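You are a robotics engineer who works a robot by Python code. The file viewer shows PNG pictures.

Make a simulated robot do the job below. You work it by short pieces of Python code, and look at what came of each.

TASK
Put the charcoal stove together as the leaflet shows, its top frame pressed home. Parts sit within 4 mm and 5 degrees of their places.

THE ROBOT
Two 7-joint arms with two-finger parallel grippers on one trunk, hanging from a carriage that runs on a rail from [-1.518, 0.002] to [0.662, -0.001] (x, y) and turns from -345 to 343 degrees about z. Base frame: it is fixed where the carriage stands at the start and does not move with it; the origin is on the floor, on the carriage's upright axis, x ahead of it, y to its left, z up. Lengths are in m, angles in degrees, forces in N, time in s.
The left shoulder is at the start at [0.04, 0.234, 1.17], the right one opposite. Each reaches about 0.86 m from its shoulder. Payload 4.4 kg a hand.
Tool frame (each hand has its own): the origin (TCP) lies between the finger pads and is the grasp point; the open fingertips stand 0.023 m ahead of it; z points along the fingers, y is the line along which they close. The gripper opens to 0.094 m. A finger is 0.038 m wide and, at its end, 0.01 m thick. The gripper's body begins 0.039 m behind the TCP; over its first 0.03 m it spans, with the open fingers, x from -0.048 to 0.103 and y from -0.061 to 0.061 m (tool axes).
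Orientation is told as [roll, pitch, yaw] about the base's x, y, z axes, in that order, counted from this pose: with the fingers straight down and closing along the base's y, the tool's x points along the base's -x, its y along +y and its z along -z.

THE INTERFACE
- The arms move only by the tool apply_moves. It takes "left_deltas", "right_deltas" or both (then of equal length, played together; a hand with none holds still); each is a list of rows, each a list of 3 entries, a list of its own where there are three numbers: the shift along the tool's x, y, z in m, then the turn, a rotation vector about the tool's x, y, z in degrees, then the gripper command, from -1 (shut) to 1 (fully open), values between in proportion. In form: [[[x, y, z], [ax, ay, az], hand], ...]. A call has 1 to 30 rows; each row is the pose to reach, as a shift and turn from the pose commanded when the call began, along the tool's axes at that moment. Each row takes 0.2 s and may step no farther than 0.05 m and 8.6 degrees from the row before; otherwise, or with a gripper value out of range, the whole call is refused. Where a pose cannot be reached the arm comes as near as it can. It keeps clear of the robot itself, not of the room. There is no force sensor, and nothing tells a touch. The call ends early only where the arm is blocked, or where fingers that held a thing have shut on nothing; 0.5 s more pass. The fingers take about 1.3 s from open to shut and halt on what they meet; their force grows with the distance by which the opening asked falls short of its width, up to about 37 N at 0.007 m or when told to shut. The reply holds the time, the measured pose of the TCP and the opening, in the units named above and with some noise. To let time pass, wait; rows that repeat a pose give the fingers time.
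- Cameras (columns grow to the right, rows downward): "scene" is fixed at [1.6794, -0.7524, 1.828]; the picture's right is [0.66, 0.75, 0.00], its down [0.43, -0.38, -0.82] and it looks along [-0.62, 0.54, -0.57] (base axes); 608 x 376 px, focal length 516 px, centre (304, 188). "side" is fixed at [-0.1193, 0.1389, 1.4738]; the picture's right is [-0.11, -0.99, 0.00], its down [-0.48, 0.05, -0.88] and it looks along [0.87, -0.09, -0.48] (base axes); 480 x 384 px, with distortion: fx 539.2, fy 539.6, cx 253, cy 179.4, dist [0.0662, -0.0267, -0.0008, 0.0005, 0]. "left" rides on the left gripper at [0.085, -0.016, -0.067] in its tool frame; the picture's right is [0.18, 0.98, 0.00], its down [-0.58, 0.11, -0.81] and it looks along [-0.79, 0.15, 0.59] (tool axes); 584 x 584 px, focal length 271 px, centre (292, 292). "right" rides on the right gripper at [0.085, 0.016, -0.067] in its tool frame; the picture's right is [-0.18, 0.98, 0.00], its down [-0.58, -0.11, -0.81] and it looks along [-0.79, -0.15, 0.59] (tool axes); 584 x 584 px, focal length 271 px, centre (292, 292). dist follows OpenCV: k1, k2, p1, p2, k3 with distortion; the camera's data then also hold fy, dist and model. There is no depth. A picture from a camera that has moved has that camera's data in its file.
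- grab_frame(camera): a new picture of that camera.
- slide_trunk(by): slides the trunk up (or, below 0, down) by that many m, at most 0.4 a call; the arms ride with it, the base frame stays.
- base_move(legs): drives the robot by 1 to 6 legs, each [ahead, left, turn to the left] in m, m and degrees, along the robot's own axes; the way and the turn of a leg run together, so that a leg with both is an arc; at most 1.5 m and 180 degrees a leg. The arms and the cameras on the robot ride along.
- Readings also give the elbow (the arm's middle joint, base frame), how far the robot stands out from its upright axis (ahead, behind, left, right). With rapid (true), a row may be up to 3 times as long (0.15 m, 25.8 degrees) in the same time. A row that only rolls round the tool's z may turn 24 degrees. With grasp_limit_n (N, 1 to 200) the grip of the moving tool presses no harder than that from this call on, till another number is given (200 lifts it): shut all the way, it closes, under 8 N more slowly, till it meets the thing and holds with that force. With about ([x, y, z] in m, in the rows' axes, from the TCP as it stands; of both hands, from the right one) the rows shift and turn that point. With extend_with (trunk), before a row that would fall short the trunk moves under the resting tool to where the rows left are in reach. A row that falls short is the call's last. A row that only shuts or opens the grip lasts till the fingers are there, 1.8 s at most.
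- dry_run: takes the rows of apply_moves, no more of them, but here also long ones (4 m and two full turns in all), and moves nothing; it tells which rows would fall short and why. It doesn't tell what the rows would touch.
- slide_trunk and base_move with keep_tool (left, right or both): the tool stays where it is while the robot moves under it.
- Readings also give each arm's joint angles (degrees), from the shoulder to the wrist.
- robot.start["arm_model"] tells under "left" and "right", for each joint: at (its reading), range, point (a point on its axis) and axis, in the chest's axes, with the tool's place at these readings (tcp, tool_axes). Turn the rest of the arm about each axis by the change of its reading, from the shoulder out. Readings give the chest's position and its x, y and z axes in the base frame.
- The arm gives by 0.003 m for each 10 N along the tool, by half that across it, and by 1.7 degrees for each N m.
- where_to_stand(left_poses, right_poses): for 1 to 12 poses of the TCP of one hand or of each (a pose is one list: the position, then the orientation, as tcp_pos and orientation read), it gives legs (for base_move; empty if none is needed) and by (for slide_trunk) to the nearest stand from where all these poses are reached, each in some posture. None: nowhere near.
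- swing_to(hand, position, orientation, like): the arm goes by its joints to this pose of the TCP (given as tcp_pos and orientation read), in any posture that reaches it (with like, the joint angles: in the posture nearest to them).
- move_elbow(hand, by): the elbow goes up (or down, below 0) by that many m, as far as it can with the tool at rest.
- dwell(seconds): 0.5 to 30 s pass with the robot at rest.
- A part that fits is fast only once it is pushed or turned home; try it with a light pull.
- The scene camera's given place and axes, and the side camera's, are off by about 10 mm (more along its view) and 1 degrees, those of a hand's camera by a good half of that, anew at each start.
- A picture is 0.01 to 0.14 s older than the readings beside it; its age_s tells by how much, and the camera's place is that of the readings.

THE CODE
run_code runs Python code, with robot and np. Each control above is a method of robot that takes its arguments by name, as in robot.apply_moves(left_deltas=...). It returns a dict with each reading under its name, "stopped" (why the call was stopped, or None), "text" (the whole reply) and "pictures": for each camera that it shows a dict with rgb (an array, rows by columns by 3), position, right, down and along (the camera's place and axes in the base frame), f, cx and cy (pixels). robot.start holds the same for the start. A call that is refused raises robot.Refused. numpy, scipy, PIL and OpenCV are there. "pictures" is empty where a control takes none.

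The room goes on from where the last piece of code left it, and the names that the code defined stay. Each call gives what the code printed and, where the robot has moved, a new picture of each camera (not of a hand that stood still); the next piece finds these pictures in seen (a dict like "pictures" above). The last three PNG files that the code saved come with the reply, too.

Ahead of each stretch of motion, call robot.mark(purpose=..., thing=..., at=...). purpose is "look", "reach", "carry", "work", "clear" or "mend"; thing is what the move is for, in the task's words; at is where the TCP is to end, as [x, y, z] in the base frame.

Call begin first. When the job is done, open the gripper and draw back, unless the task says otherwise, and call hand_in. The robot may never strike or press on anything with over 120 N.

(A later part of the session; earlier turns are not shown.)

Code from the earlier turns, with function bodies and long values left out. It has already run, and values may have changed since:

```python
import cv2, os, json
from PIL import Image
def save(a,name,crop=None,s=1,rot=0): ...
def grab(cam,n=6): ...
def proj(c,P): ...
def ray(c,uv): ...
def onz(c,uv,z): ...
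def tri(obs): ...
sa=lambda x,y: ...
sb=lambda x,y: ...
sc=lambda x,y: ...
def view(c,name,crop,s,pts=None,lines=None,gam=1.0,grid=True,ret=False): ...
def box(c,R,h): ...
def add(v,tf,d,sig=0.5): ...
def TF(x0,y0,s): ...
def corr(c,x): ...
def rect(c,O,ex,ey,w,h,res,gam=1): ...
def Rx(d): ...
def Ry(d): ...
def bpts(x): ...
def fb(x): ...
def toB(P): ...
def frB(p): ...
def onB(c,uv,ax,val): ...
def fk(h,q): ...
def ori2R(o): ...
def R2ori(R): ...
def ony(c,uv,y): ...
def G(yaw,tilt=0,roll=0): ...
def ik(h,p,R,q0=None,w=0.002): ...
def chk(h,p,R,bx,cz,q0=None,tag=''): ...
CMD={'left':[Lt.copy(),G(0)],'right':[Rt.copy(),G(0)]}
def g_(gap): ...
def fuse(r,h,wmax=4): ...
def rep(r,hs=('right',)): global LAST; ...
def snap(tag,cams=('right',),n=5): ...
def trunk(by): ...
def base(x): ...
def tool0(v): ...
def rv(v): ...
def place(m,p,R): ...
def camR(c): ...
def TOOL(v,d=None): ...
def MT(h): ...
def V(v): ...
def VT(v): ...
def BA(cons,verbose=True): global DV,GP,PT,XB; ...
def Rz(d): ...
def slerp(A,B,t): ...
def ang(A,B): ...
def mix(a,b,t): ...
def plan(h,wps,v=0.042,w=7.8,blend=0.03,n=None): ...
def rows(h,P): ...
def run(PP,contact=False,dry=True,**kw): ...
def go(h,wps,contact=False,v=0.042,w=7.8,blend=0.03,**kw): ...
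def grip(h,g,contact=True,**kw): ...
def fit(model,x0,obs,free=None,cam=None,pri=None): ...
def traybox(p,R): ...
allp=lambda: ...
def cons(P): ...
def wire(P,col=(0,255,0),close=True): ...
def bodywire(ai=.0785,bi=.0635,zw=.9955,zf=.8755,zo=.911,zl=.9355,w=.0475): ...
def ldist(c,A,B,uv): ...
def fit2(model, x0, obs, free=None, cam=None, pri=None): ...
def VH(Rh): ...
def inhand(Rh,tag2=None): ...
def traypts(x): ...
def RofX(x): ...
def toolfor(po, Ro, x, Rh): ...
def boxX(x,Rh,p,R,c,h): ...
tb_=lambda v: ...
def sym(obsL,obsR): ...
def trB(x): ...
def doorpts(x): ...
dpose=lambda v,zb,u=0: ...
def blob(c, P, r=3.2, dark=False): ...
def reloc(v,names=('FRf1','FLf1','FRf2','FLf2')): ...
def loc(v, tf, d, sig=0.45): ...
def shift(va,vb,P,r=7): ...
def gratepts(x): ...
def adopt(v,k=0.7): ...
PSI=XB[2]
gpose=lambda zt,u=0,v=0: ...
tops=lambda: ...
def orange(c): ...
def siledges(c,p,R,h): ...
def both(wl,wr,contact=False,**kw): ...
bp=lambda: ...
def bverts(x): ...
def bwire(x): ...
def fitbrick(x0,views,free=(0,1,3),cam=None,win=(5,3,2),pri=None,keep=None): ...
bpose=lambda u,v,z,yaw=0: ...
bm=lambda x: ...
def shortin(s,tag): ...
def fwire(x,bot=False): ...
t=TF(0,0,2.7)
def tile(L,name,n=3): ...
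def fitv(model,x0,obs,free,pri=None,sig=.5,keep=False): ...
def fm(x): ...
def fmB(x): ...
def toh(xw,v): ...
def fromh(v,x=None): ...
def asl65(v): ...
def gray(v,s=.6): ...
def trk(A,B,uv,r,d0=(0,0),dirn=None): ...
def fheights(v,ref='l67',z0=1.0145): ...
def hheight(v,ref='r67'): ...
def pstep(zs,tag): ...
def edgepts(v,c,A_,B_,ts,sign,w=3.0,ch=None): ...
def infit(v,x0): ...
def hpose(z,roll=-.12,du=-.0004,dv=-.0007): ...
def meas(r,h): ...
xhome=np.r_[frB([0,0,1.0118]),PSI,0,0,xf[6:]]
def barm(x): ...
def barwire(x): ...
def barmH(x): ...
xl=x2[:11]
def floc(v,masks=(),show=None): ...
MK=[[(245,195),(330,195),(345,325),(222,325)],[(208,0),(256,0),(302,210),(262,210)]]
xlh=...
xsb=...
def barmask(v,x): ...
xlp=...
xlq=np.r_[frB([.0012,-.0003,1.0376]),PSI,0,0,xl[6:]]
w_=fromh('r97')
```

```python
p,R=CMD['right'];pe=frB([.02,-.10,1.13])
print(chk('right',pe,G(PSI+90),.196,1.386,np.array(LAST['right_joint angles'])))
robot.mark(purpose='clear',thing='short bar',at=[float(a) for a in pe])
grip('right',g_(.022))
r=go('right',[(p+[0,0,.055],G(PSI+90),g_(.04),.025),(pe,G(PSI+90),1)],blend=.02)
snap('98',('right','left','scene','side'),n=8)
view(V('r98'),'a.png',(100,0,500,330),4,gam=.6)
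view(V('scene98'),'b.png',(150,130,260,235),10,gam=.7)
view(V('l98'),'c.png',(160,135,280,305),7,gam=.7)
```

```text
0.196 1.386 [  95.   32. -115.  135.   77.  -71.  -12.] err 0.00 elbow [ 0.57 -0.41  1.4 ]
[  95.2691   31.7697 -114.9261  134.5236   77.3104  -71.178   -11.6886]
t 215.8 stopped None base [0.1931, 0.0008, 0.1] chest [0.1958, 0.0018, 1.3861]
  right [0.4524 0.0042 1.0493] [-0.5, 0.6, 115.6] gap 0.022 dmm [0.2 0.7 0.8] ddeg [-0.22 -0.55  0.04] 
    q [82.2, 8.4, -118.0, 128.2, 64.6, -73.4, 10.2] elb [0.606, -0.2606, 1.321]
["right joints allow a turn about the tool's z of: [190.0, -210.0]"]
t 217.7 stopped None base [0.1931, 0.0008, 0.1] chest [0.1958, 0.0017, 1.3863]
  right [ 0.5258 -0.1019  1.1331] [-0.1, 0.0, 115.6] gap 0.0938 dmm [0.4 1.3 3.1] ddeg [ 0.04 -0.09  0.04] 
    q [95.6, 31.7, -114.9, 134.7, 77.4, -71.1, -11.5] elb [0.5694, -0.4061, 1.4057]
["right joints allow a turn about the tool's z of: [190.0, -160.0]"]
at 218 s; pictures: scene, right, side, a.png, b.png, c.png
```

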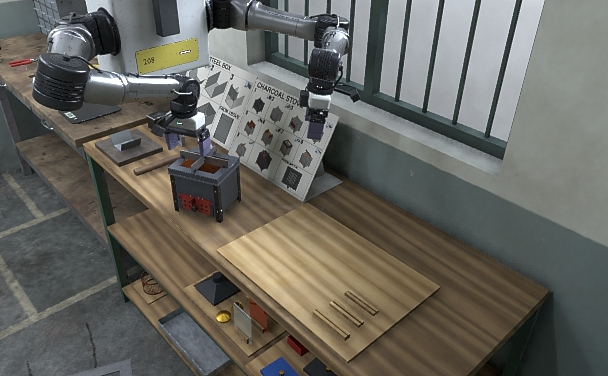

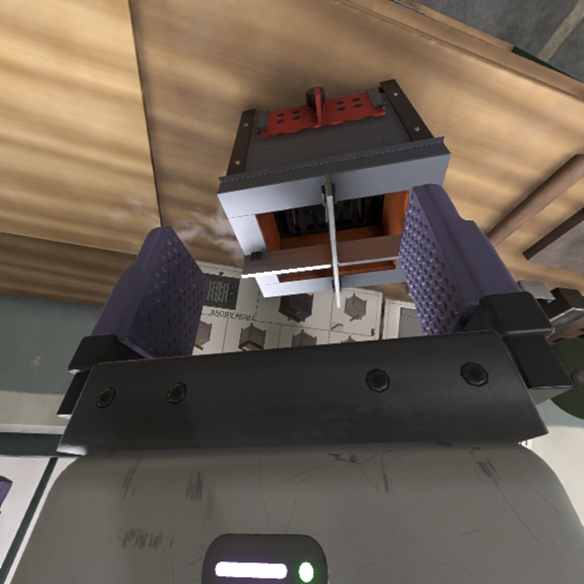

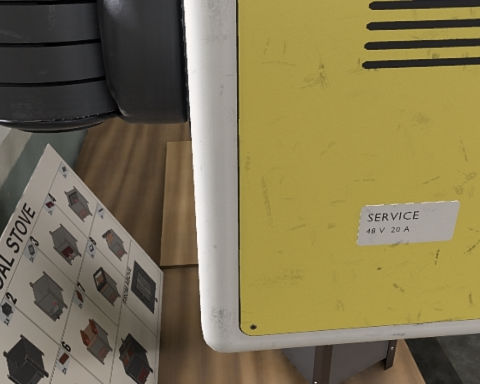

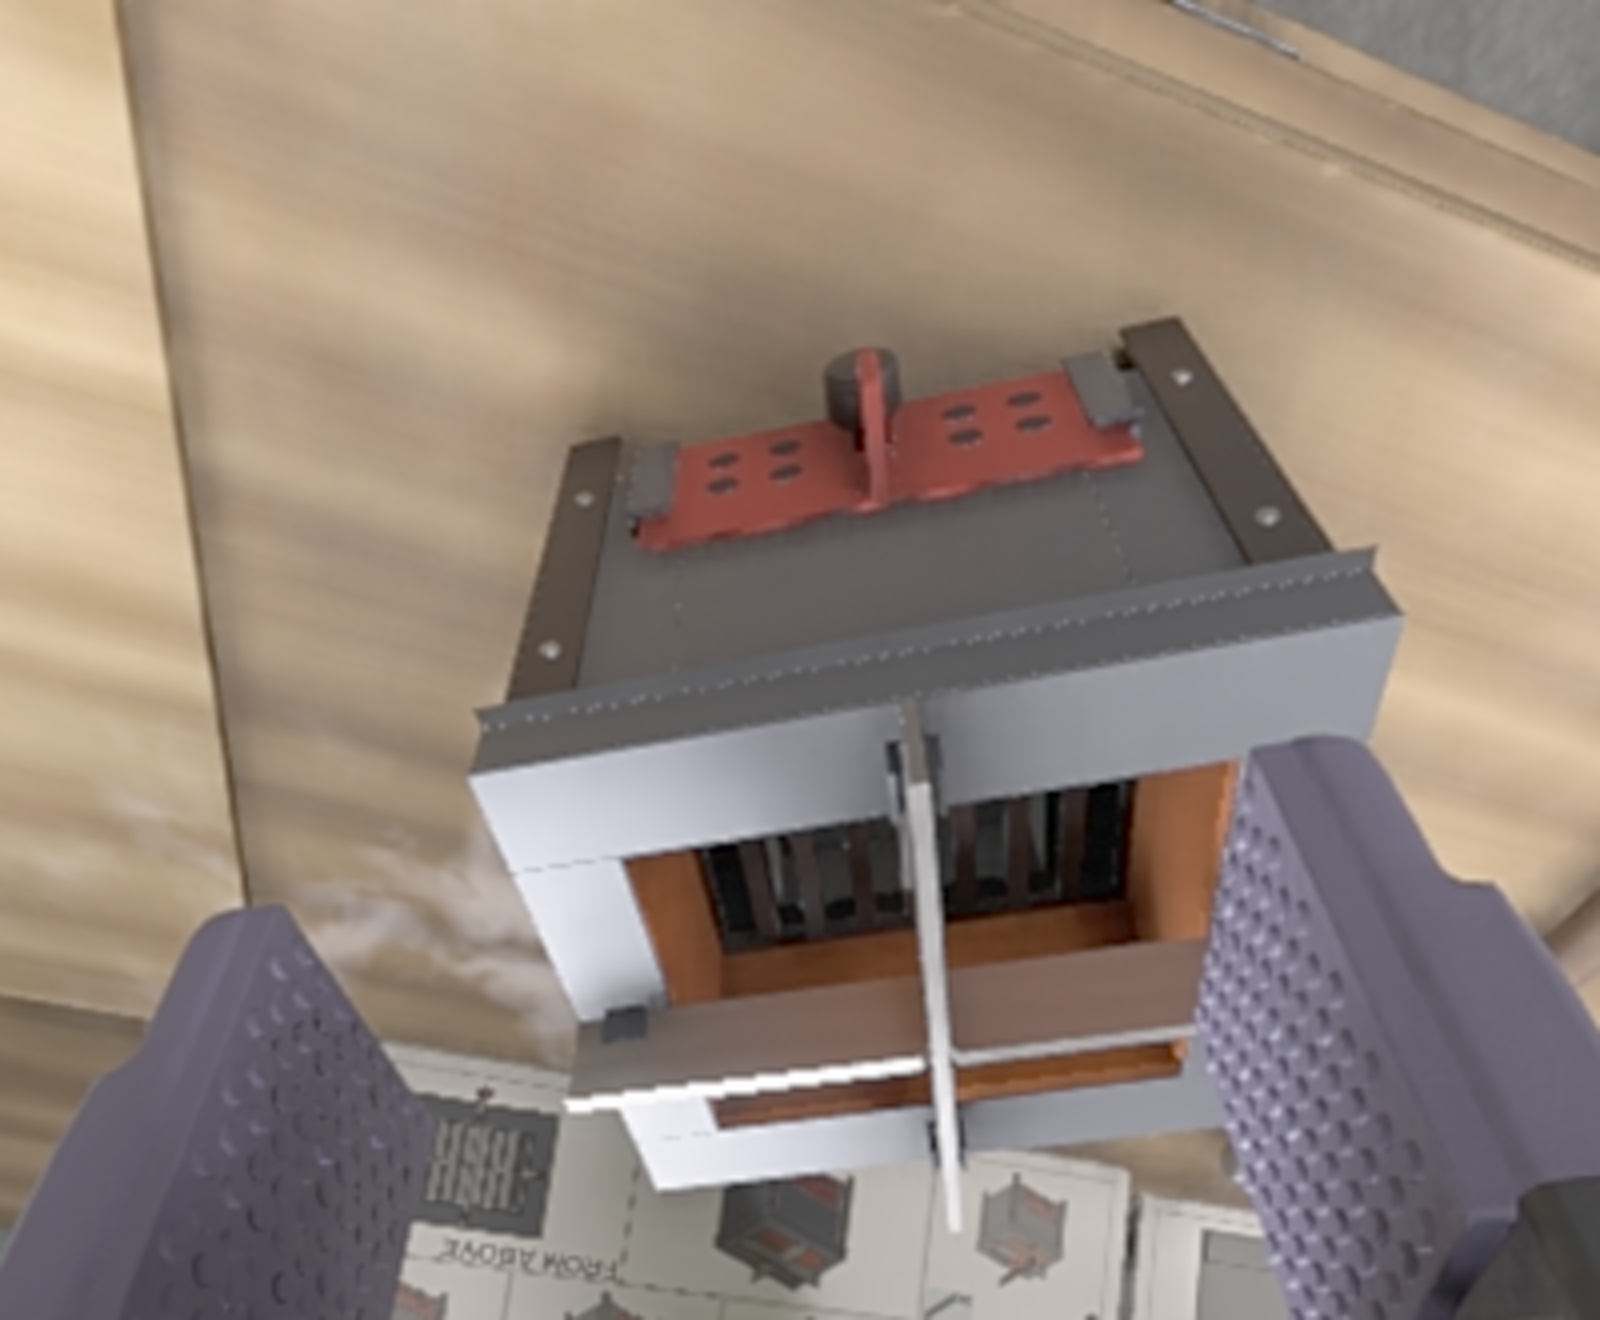

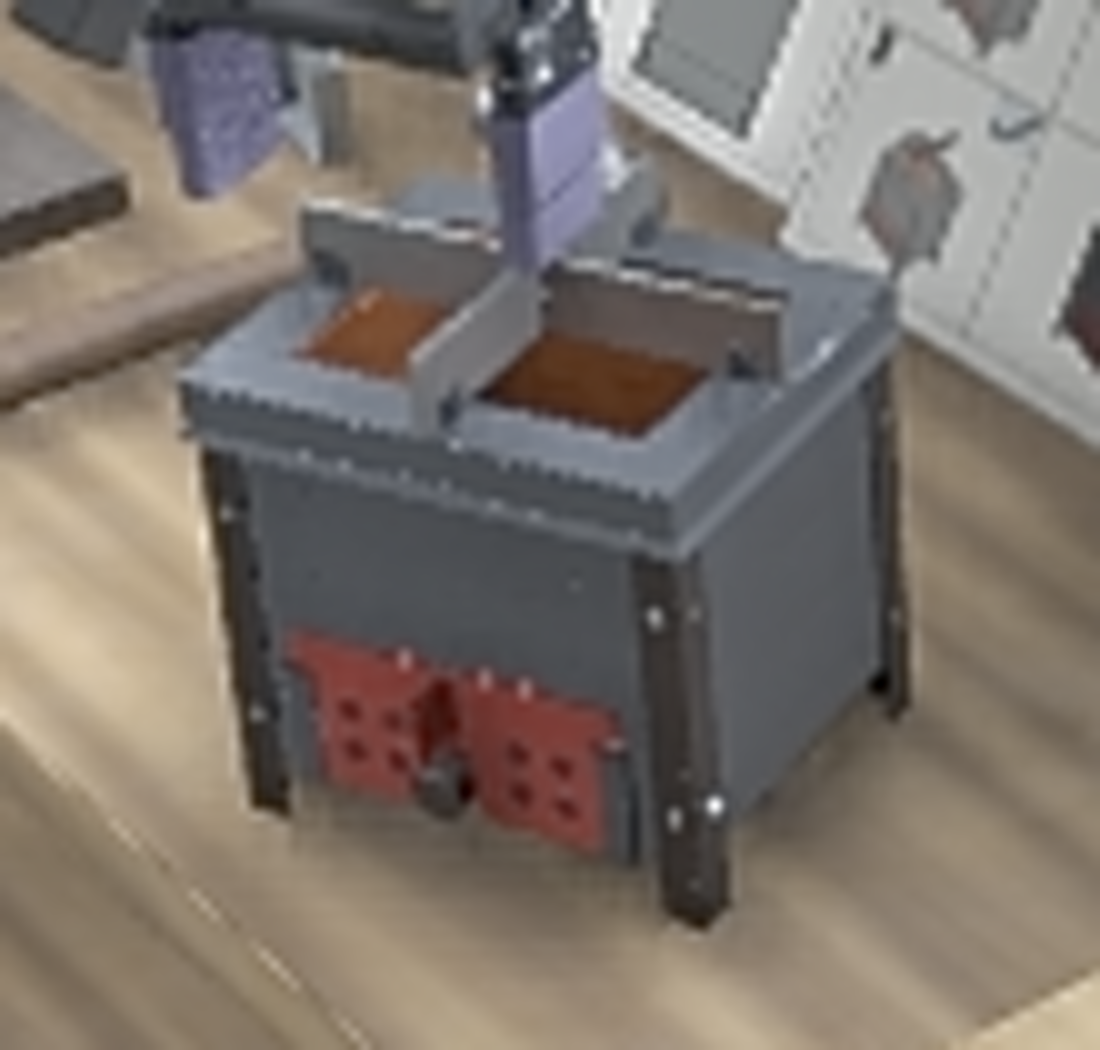

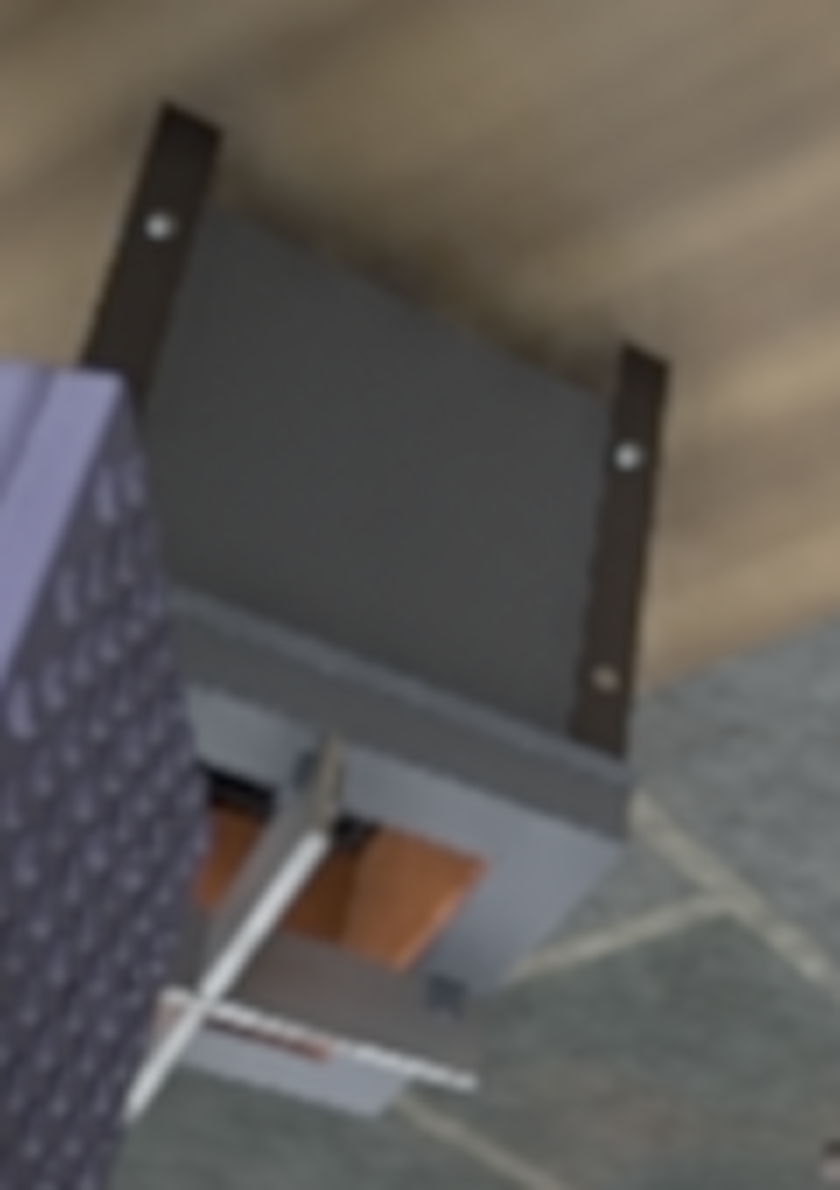

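```python
t98=TF(100,0,4)
xw=fitv(fmB,xhome,[('r98',t98,[('B:FRf1',(584,498)),('B:FRf2',(549,650)),('B:FLf1',(1182,377)),('B:FLf2',(1268,517)),('B:FLbot',(1177,316)),('B:FRbot',(571,444)),('FR',(470,776)),('NR',(1402,614)),('FL',(657,1191)),('iFR',(623,858)),('iFL',(719,1128))])],free=(0,1,2,3),keep=('r98',))
print('frame',np.round(toB(xw[:3])*1000,1),xw[3]-PSI)
xs_=fit2(barm,np.r_[frB([0,0,1.0378]),PSI+90,0,0,xsb[6:]],[('r98',t98,[('NC',(919,783)),('FC',(955,1229)),('bNC',(909,702))])],free=(0,1,2,3));print('short',np.round(toB(xs_[:3])*1000,1),xs_[3]-PSI-90)
xl_=fit2(barm,xlq,[('r97',TF(0,0,2.8),[('FR',(155,654)),('FL',(173,672)),('NR',(1578,426)),('NL',(1561,453))]),('r98',t98,[('FC',(566,1105))])],free=(0,1,2,3));print('long',np.round(toB(xl_[:3])*1000,1),xl_[3]-PSI)
L=[]
for k in('r78','r80','r81','r89','r97'):
    u=proj(V(k),frB([.0616,.0467,1.011])).astype(int);L.append((k,u[0]-30,u[1]-38,60,6,.6,{}))
tile(L,'a.png',5)
a=view(V('scene'),'',(0,0,608,376),1.6,ret=True);b=view(V('scene98'),'',(0,0,608,376),1.6,ret=True);Image.fromarray(np.hstack([a,b])).save('b.png')
view(V('side94'),'c.png',(0,130,175,384),5.5,gam=.8)
```

```text
fit [ 0.4642 -0.021   1.012  25.7965  0.      0.      0.0853  0.0702  0.0616  0.0467  0.0168  0.0204  0.0035] 
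 +- [0.0003 0.0004 0.0007 0.1663] 
 res [-0.1  0.3  0.4 -0.4 -0.3 -0.1 -0.1 -0.4  0.3  0.1 -0.2  0.4 -0.2  0.4  0.2  0.3  0.3 -0.9 -0.3 -0.4  0.   0.4]
r98 [ 0.1 -0.5 -0.7] [-0.03 -0.02  0.07]
frame [   0.2    0.6 1012. ] 0.23374177266849117
fit [  0.4649  -0.0219   1.0384 115.5513   0.       0.       0.0694   0.0013   0.0259   0.002    0.012 ] 
 +- [0.0004 0.0006 0.0009 0.1938] 
 res [ 0.3  0.4 -0.  -0.1 -0.3 -0.3]
short [   0.4   -0.6 1038.4] -0.011518954245801183
fit [ 0.4652 -0.0217  1.0374 25.4911  0.      0.      0.0852  0.0013  0.0262  0.0028  0.0139] 
 +- [0.0001 0.0001 0.0001 0.0511] 
 res [ 0.2  0.9 -0.4 -0.4 -0.3  0.4  0.3 -0.4  0.6 -1.2]
long [   0.9   -0.5 1037.4] -0.07171567194757245
Traceback (most recent call last):
  File "code118", line 11, in <module>
    view(V('side94'),'c.png',(0,130,175,384),5.5,gam=.8)
         ~^^^^^^^^^^
  File "code16", line 30, in V
    c=VIEWS[v];k=c['kind']
      ~~~~~^^^
KeyError: 'side94'
at 218 s; pictures: a.png, b.png
```

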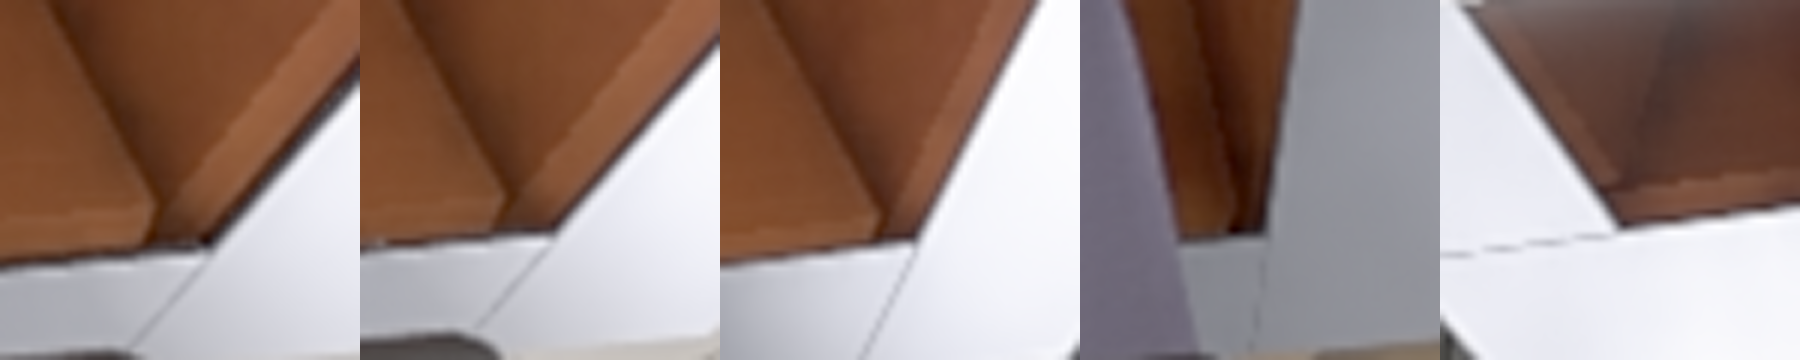

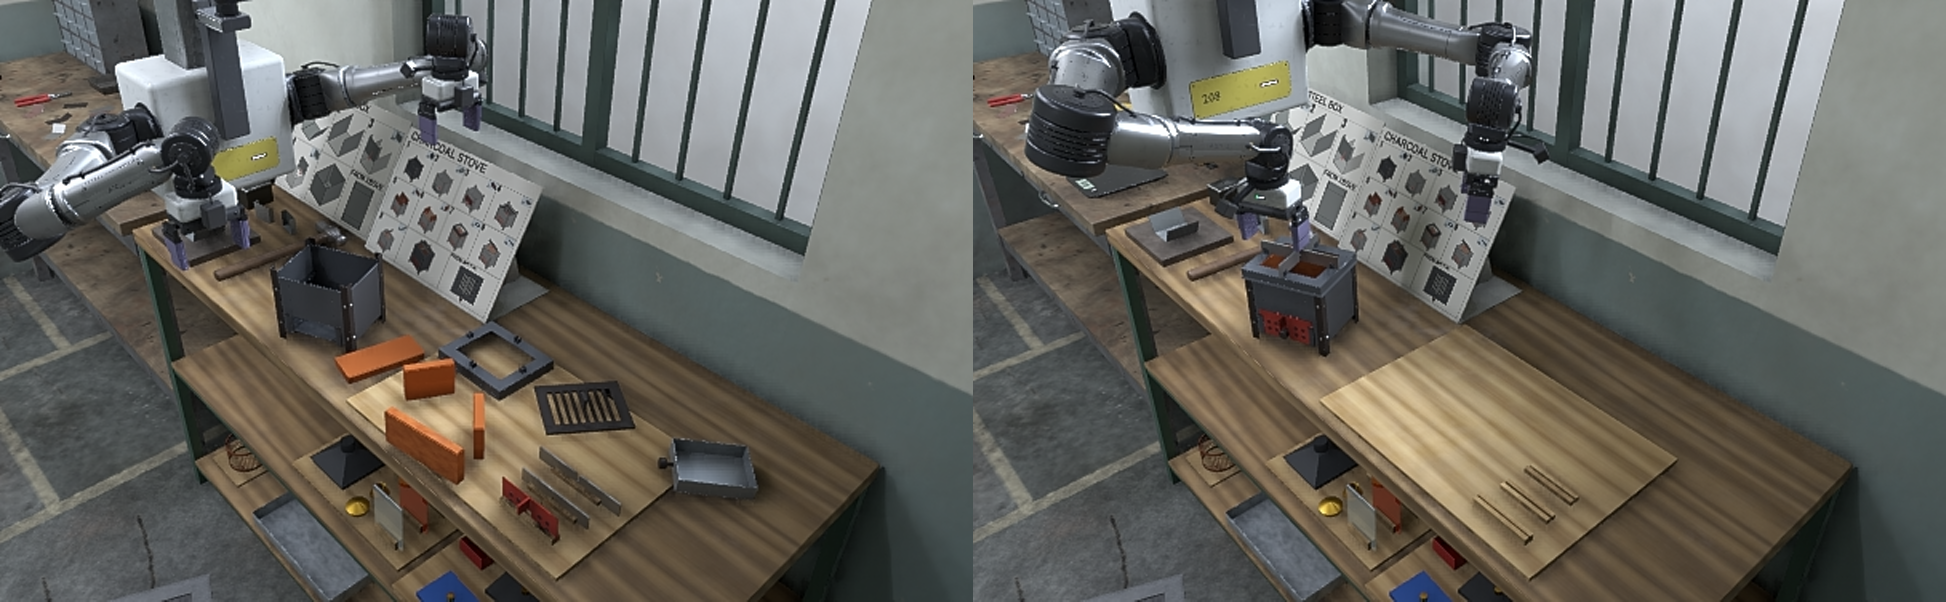

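Request:
hand_in()

```text
Handed in.
```

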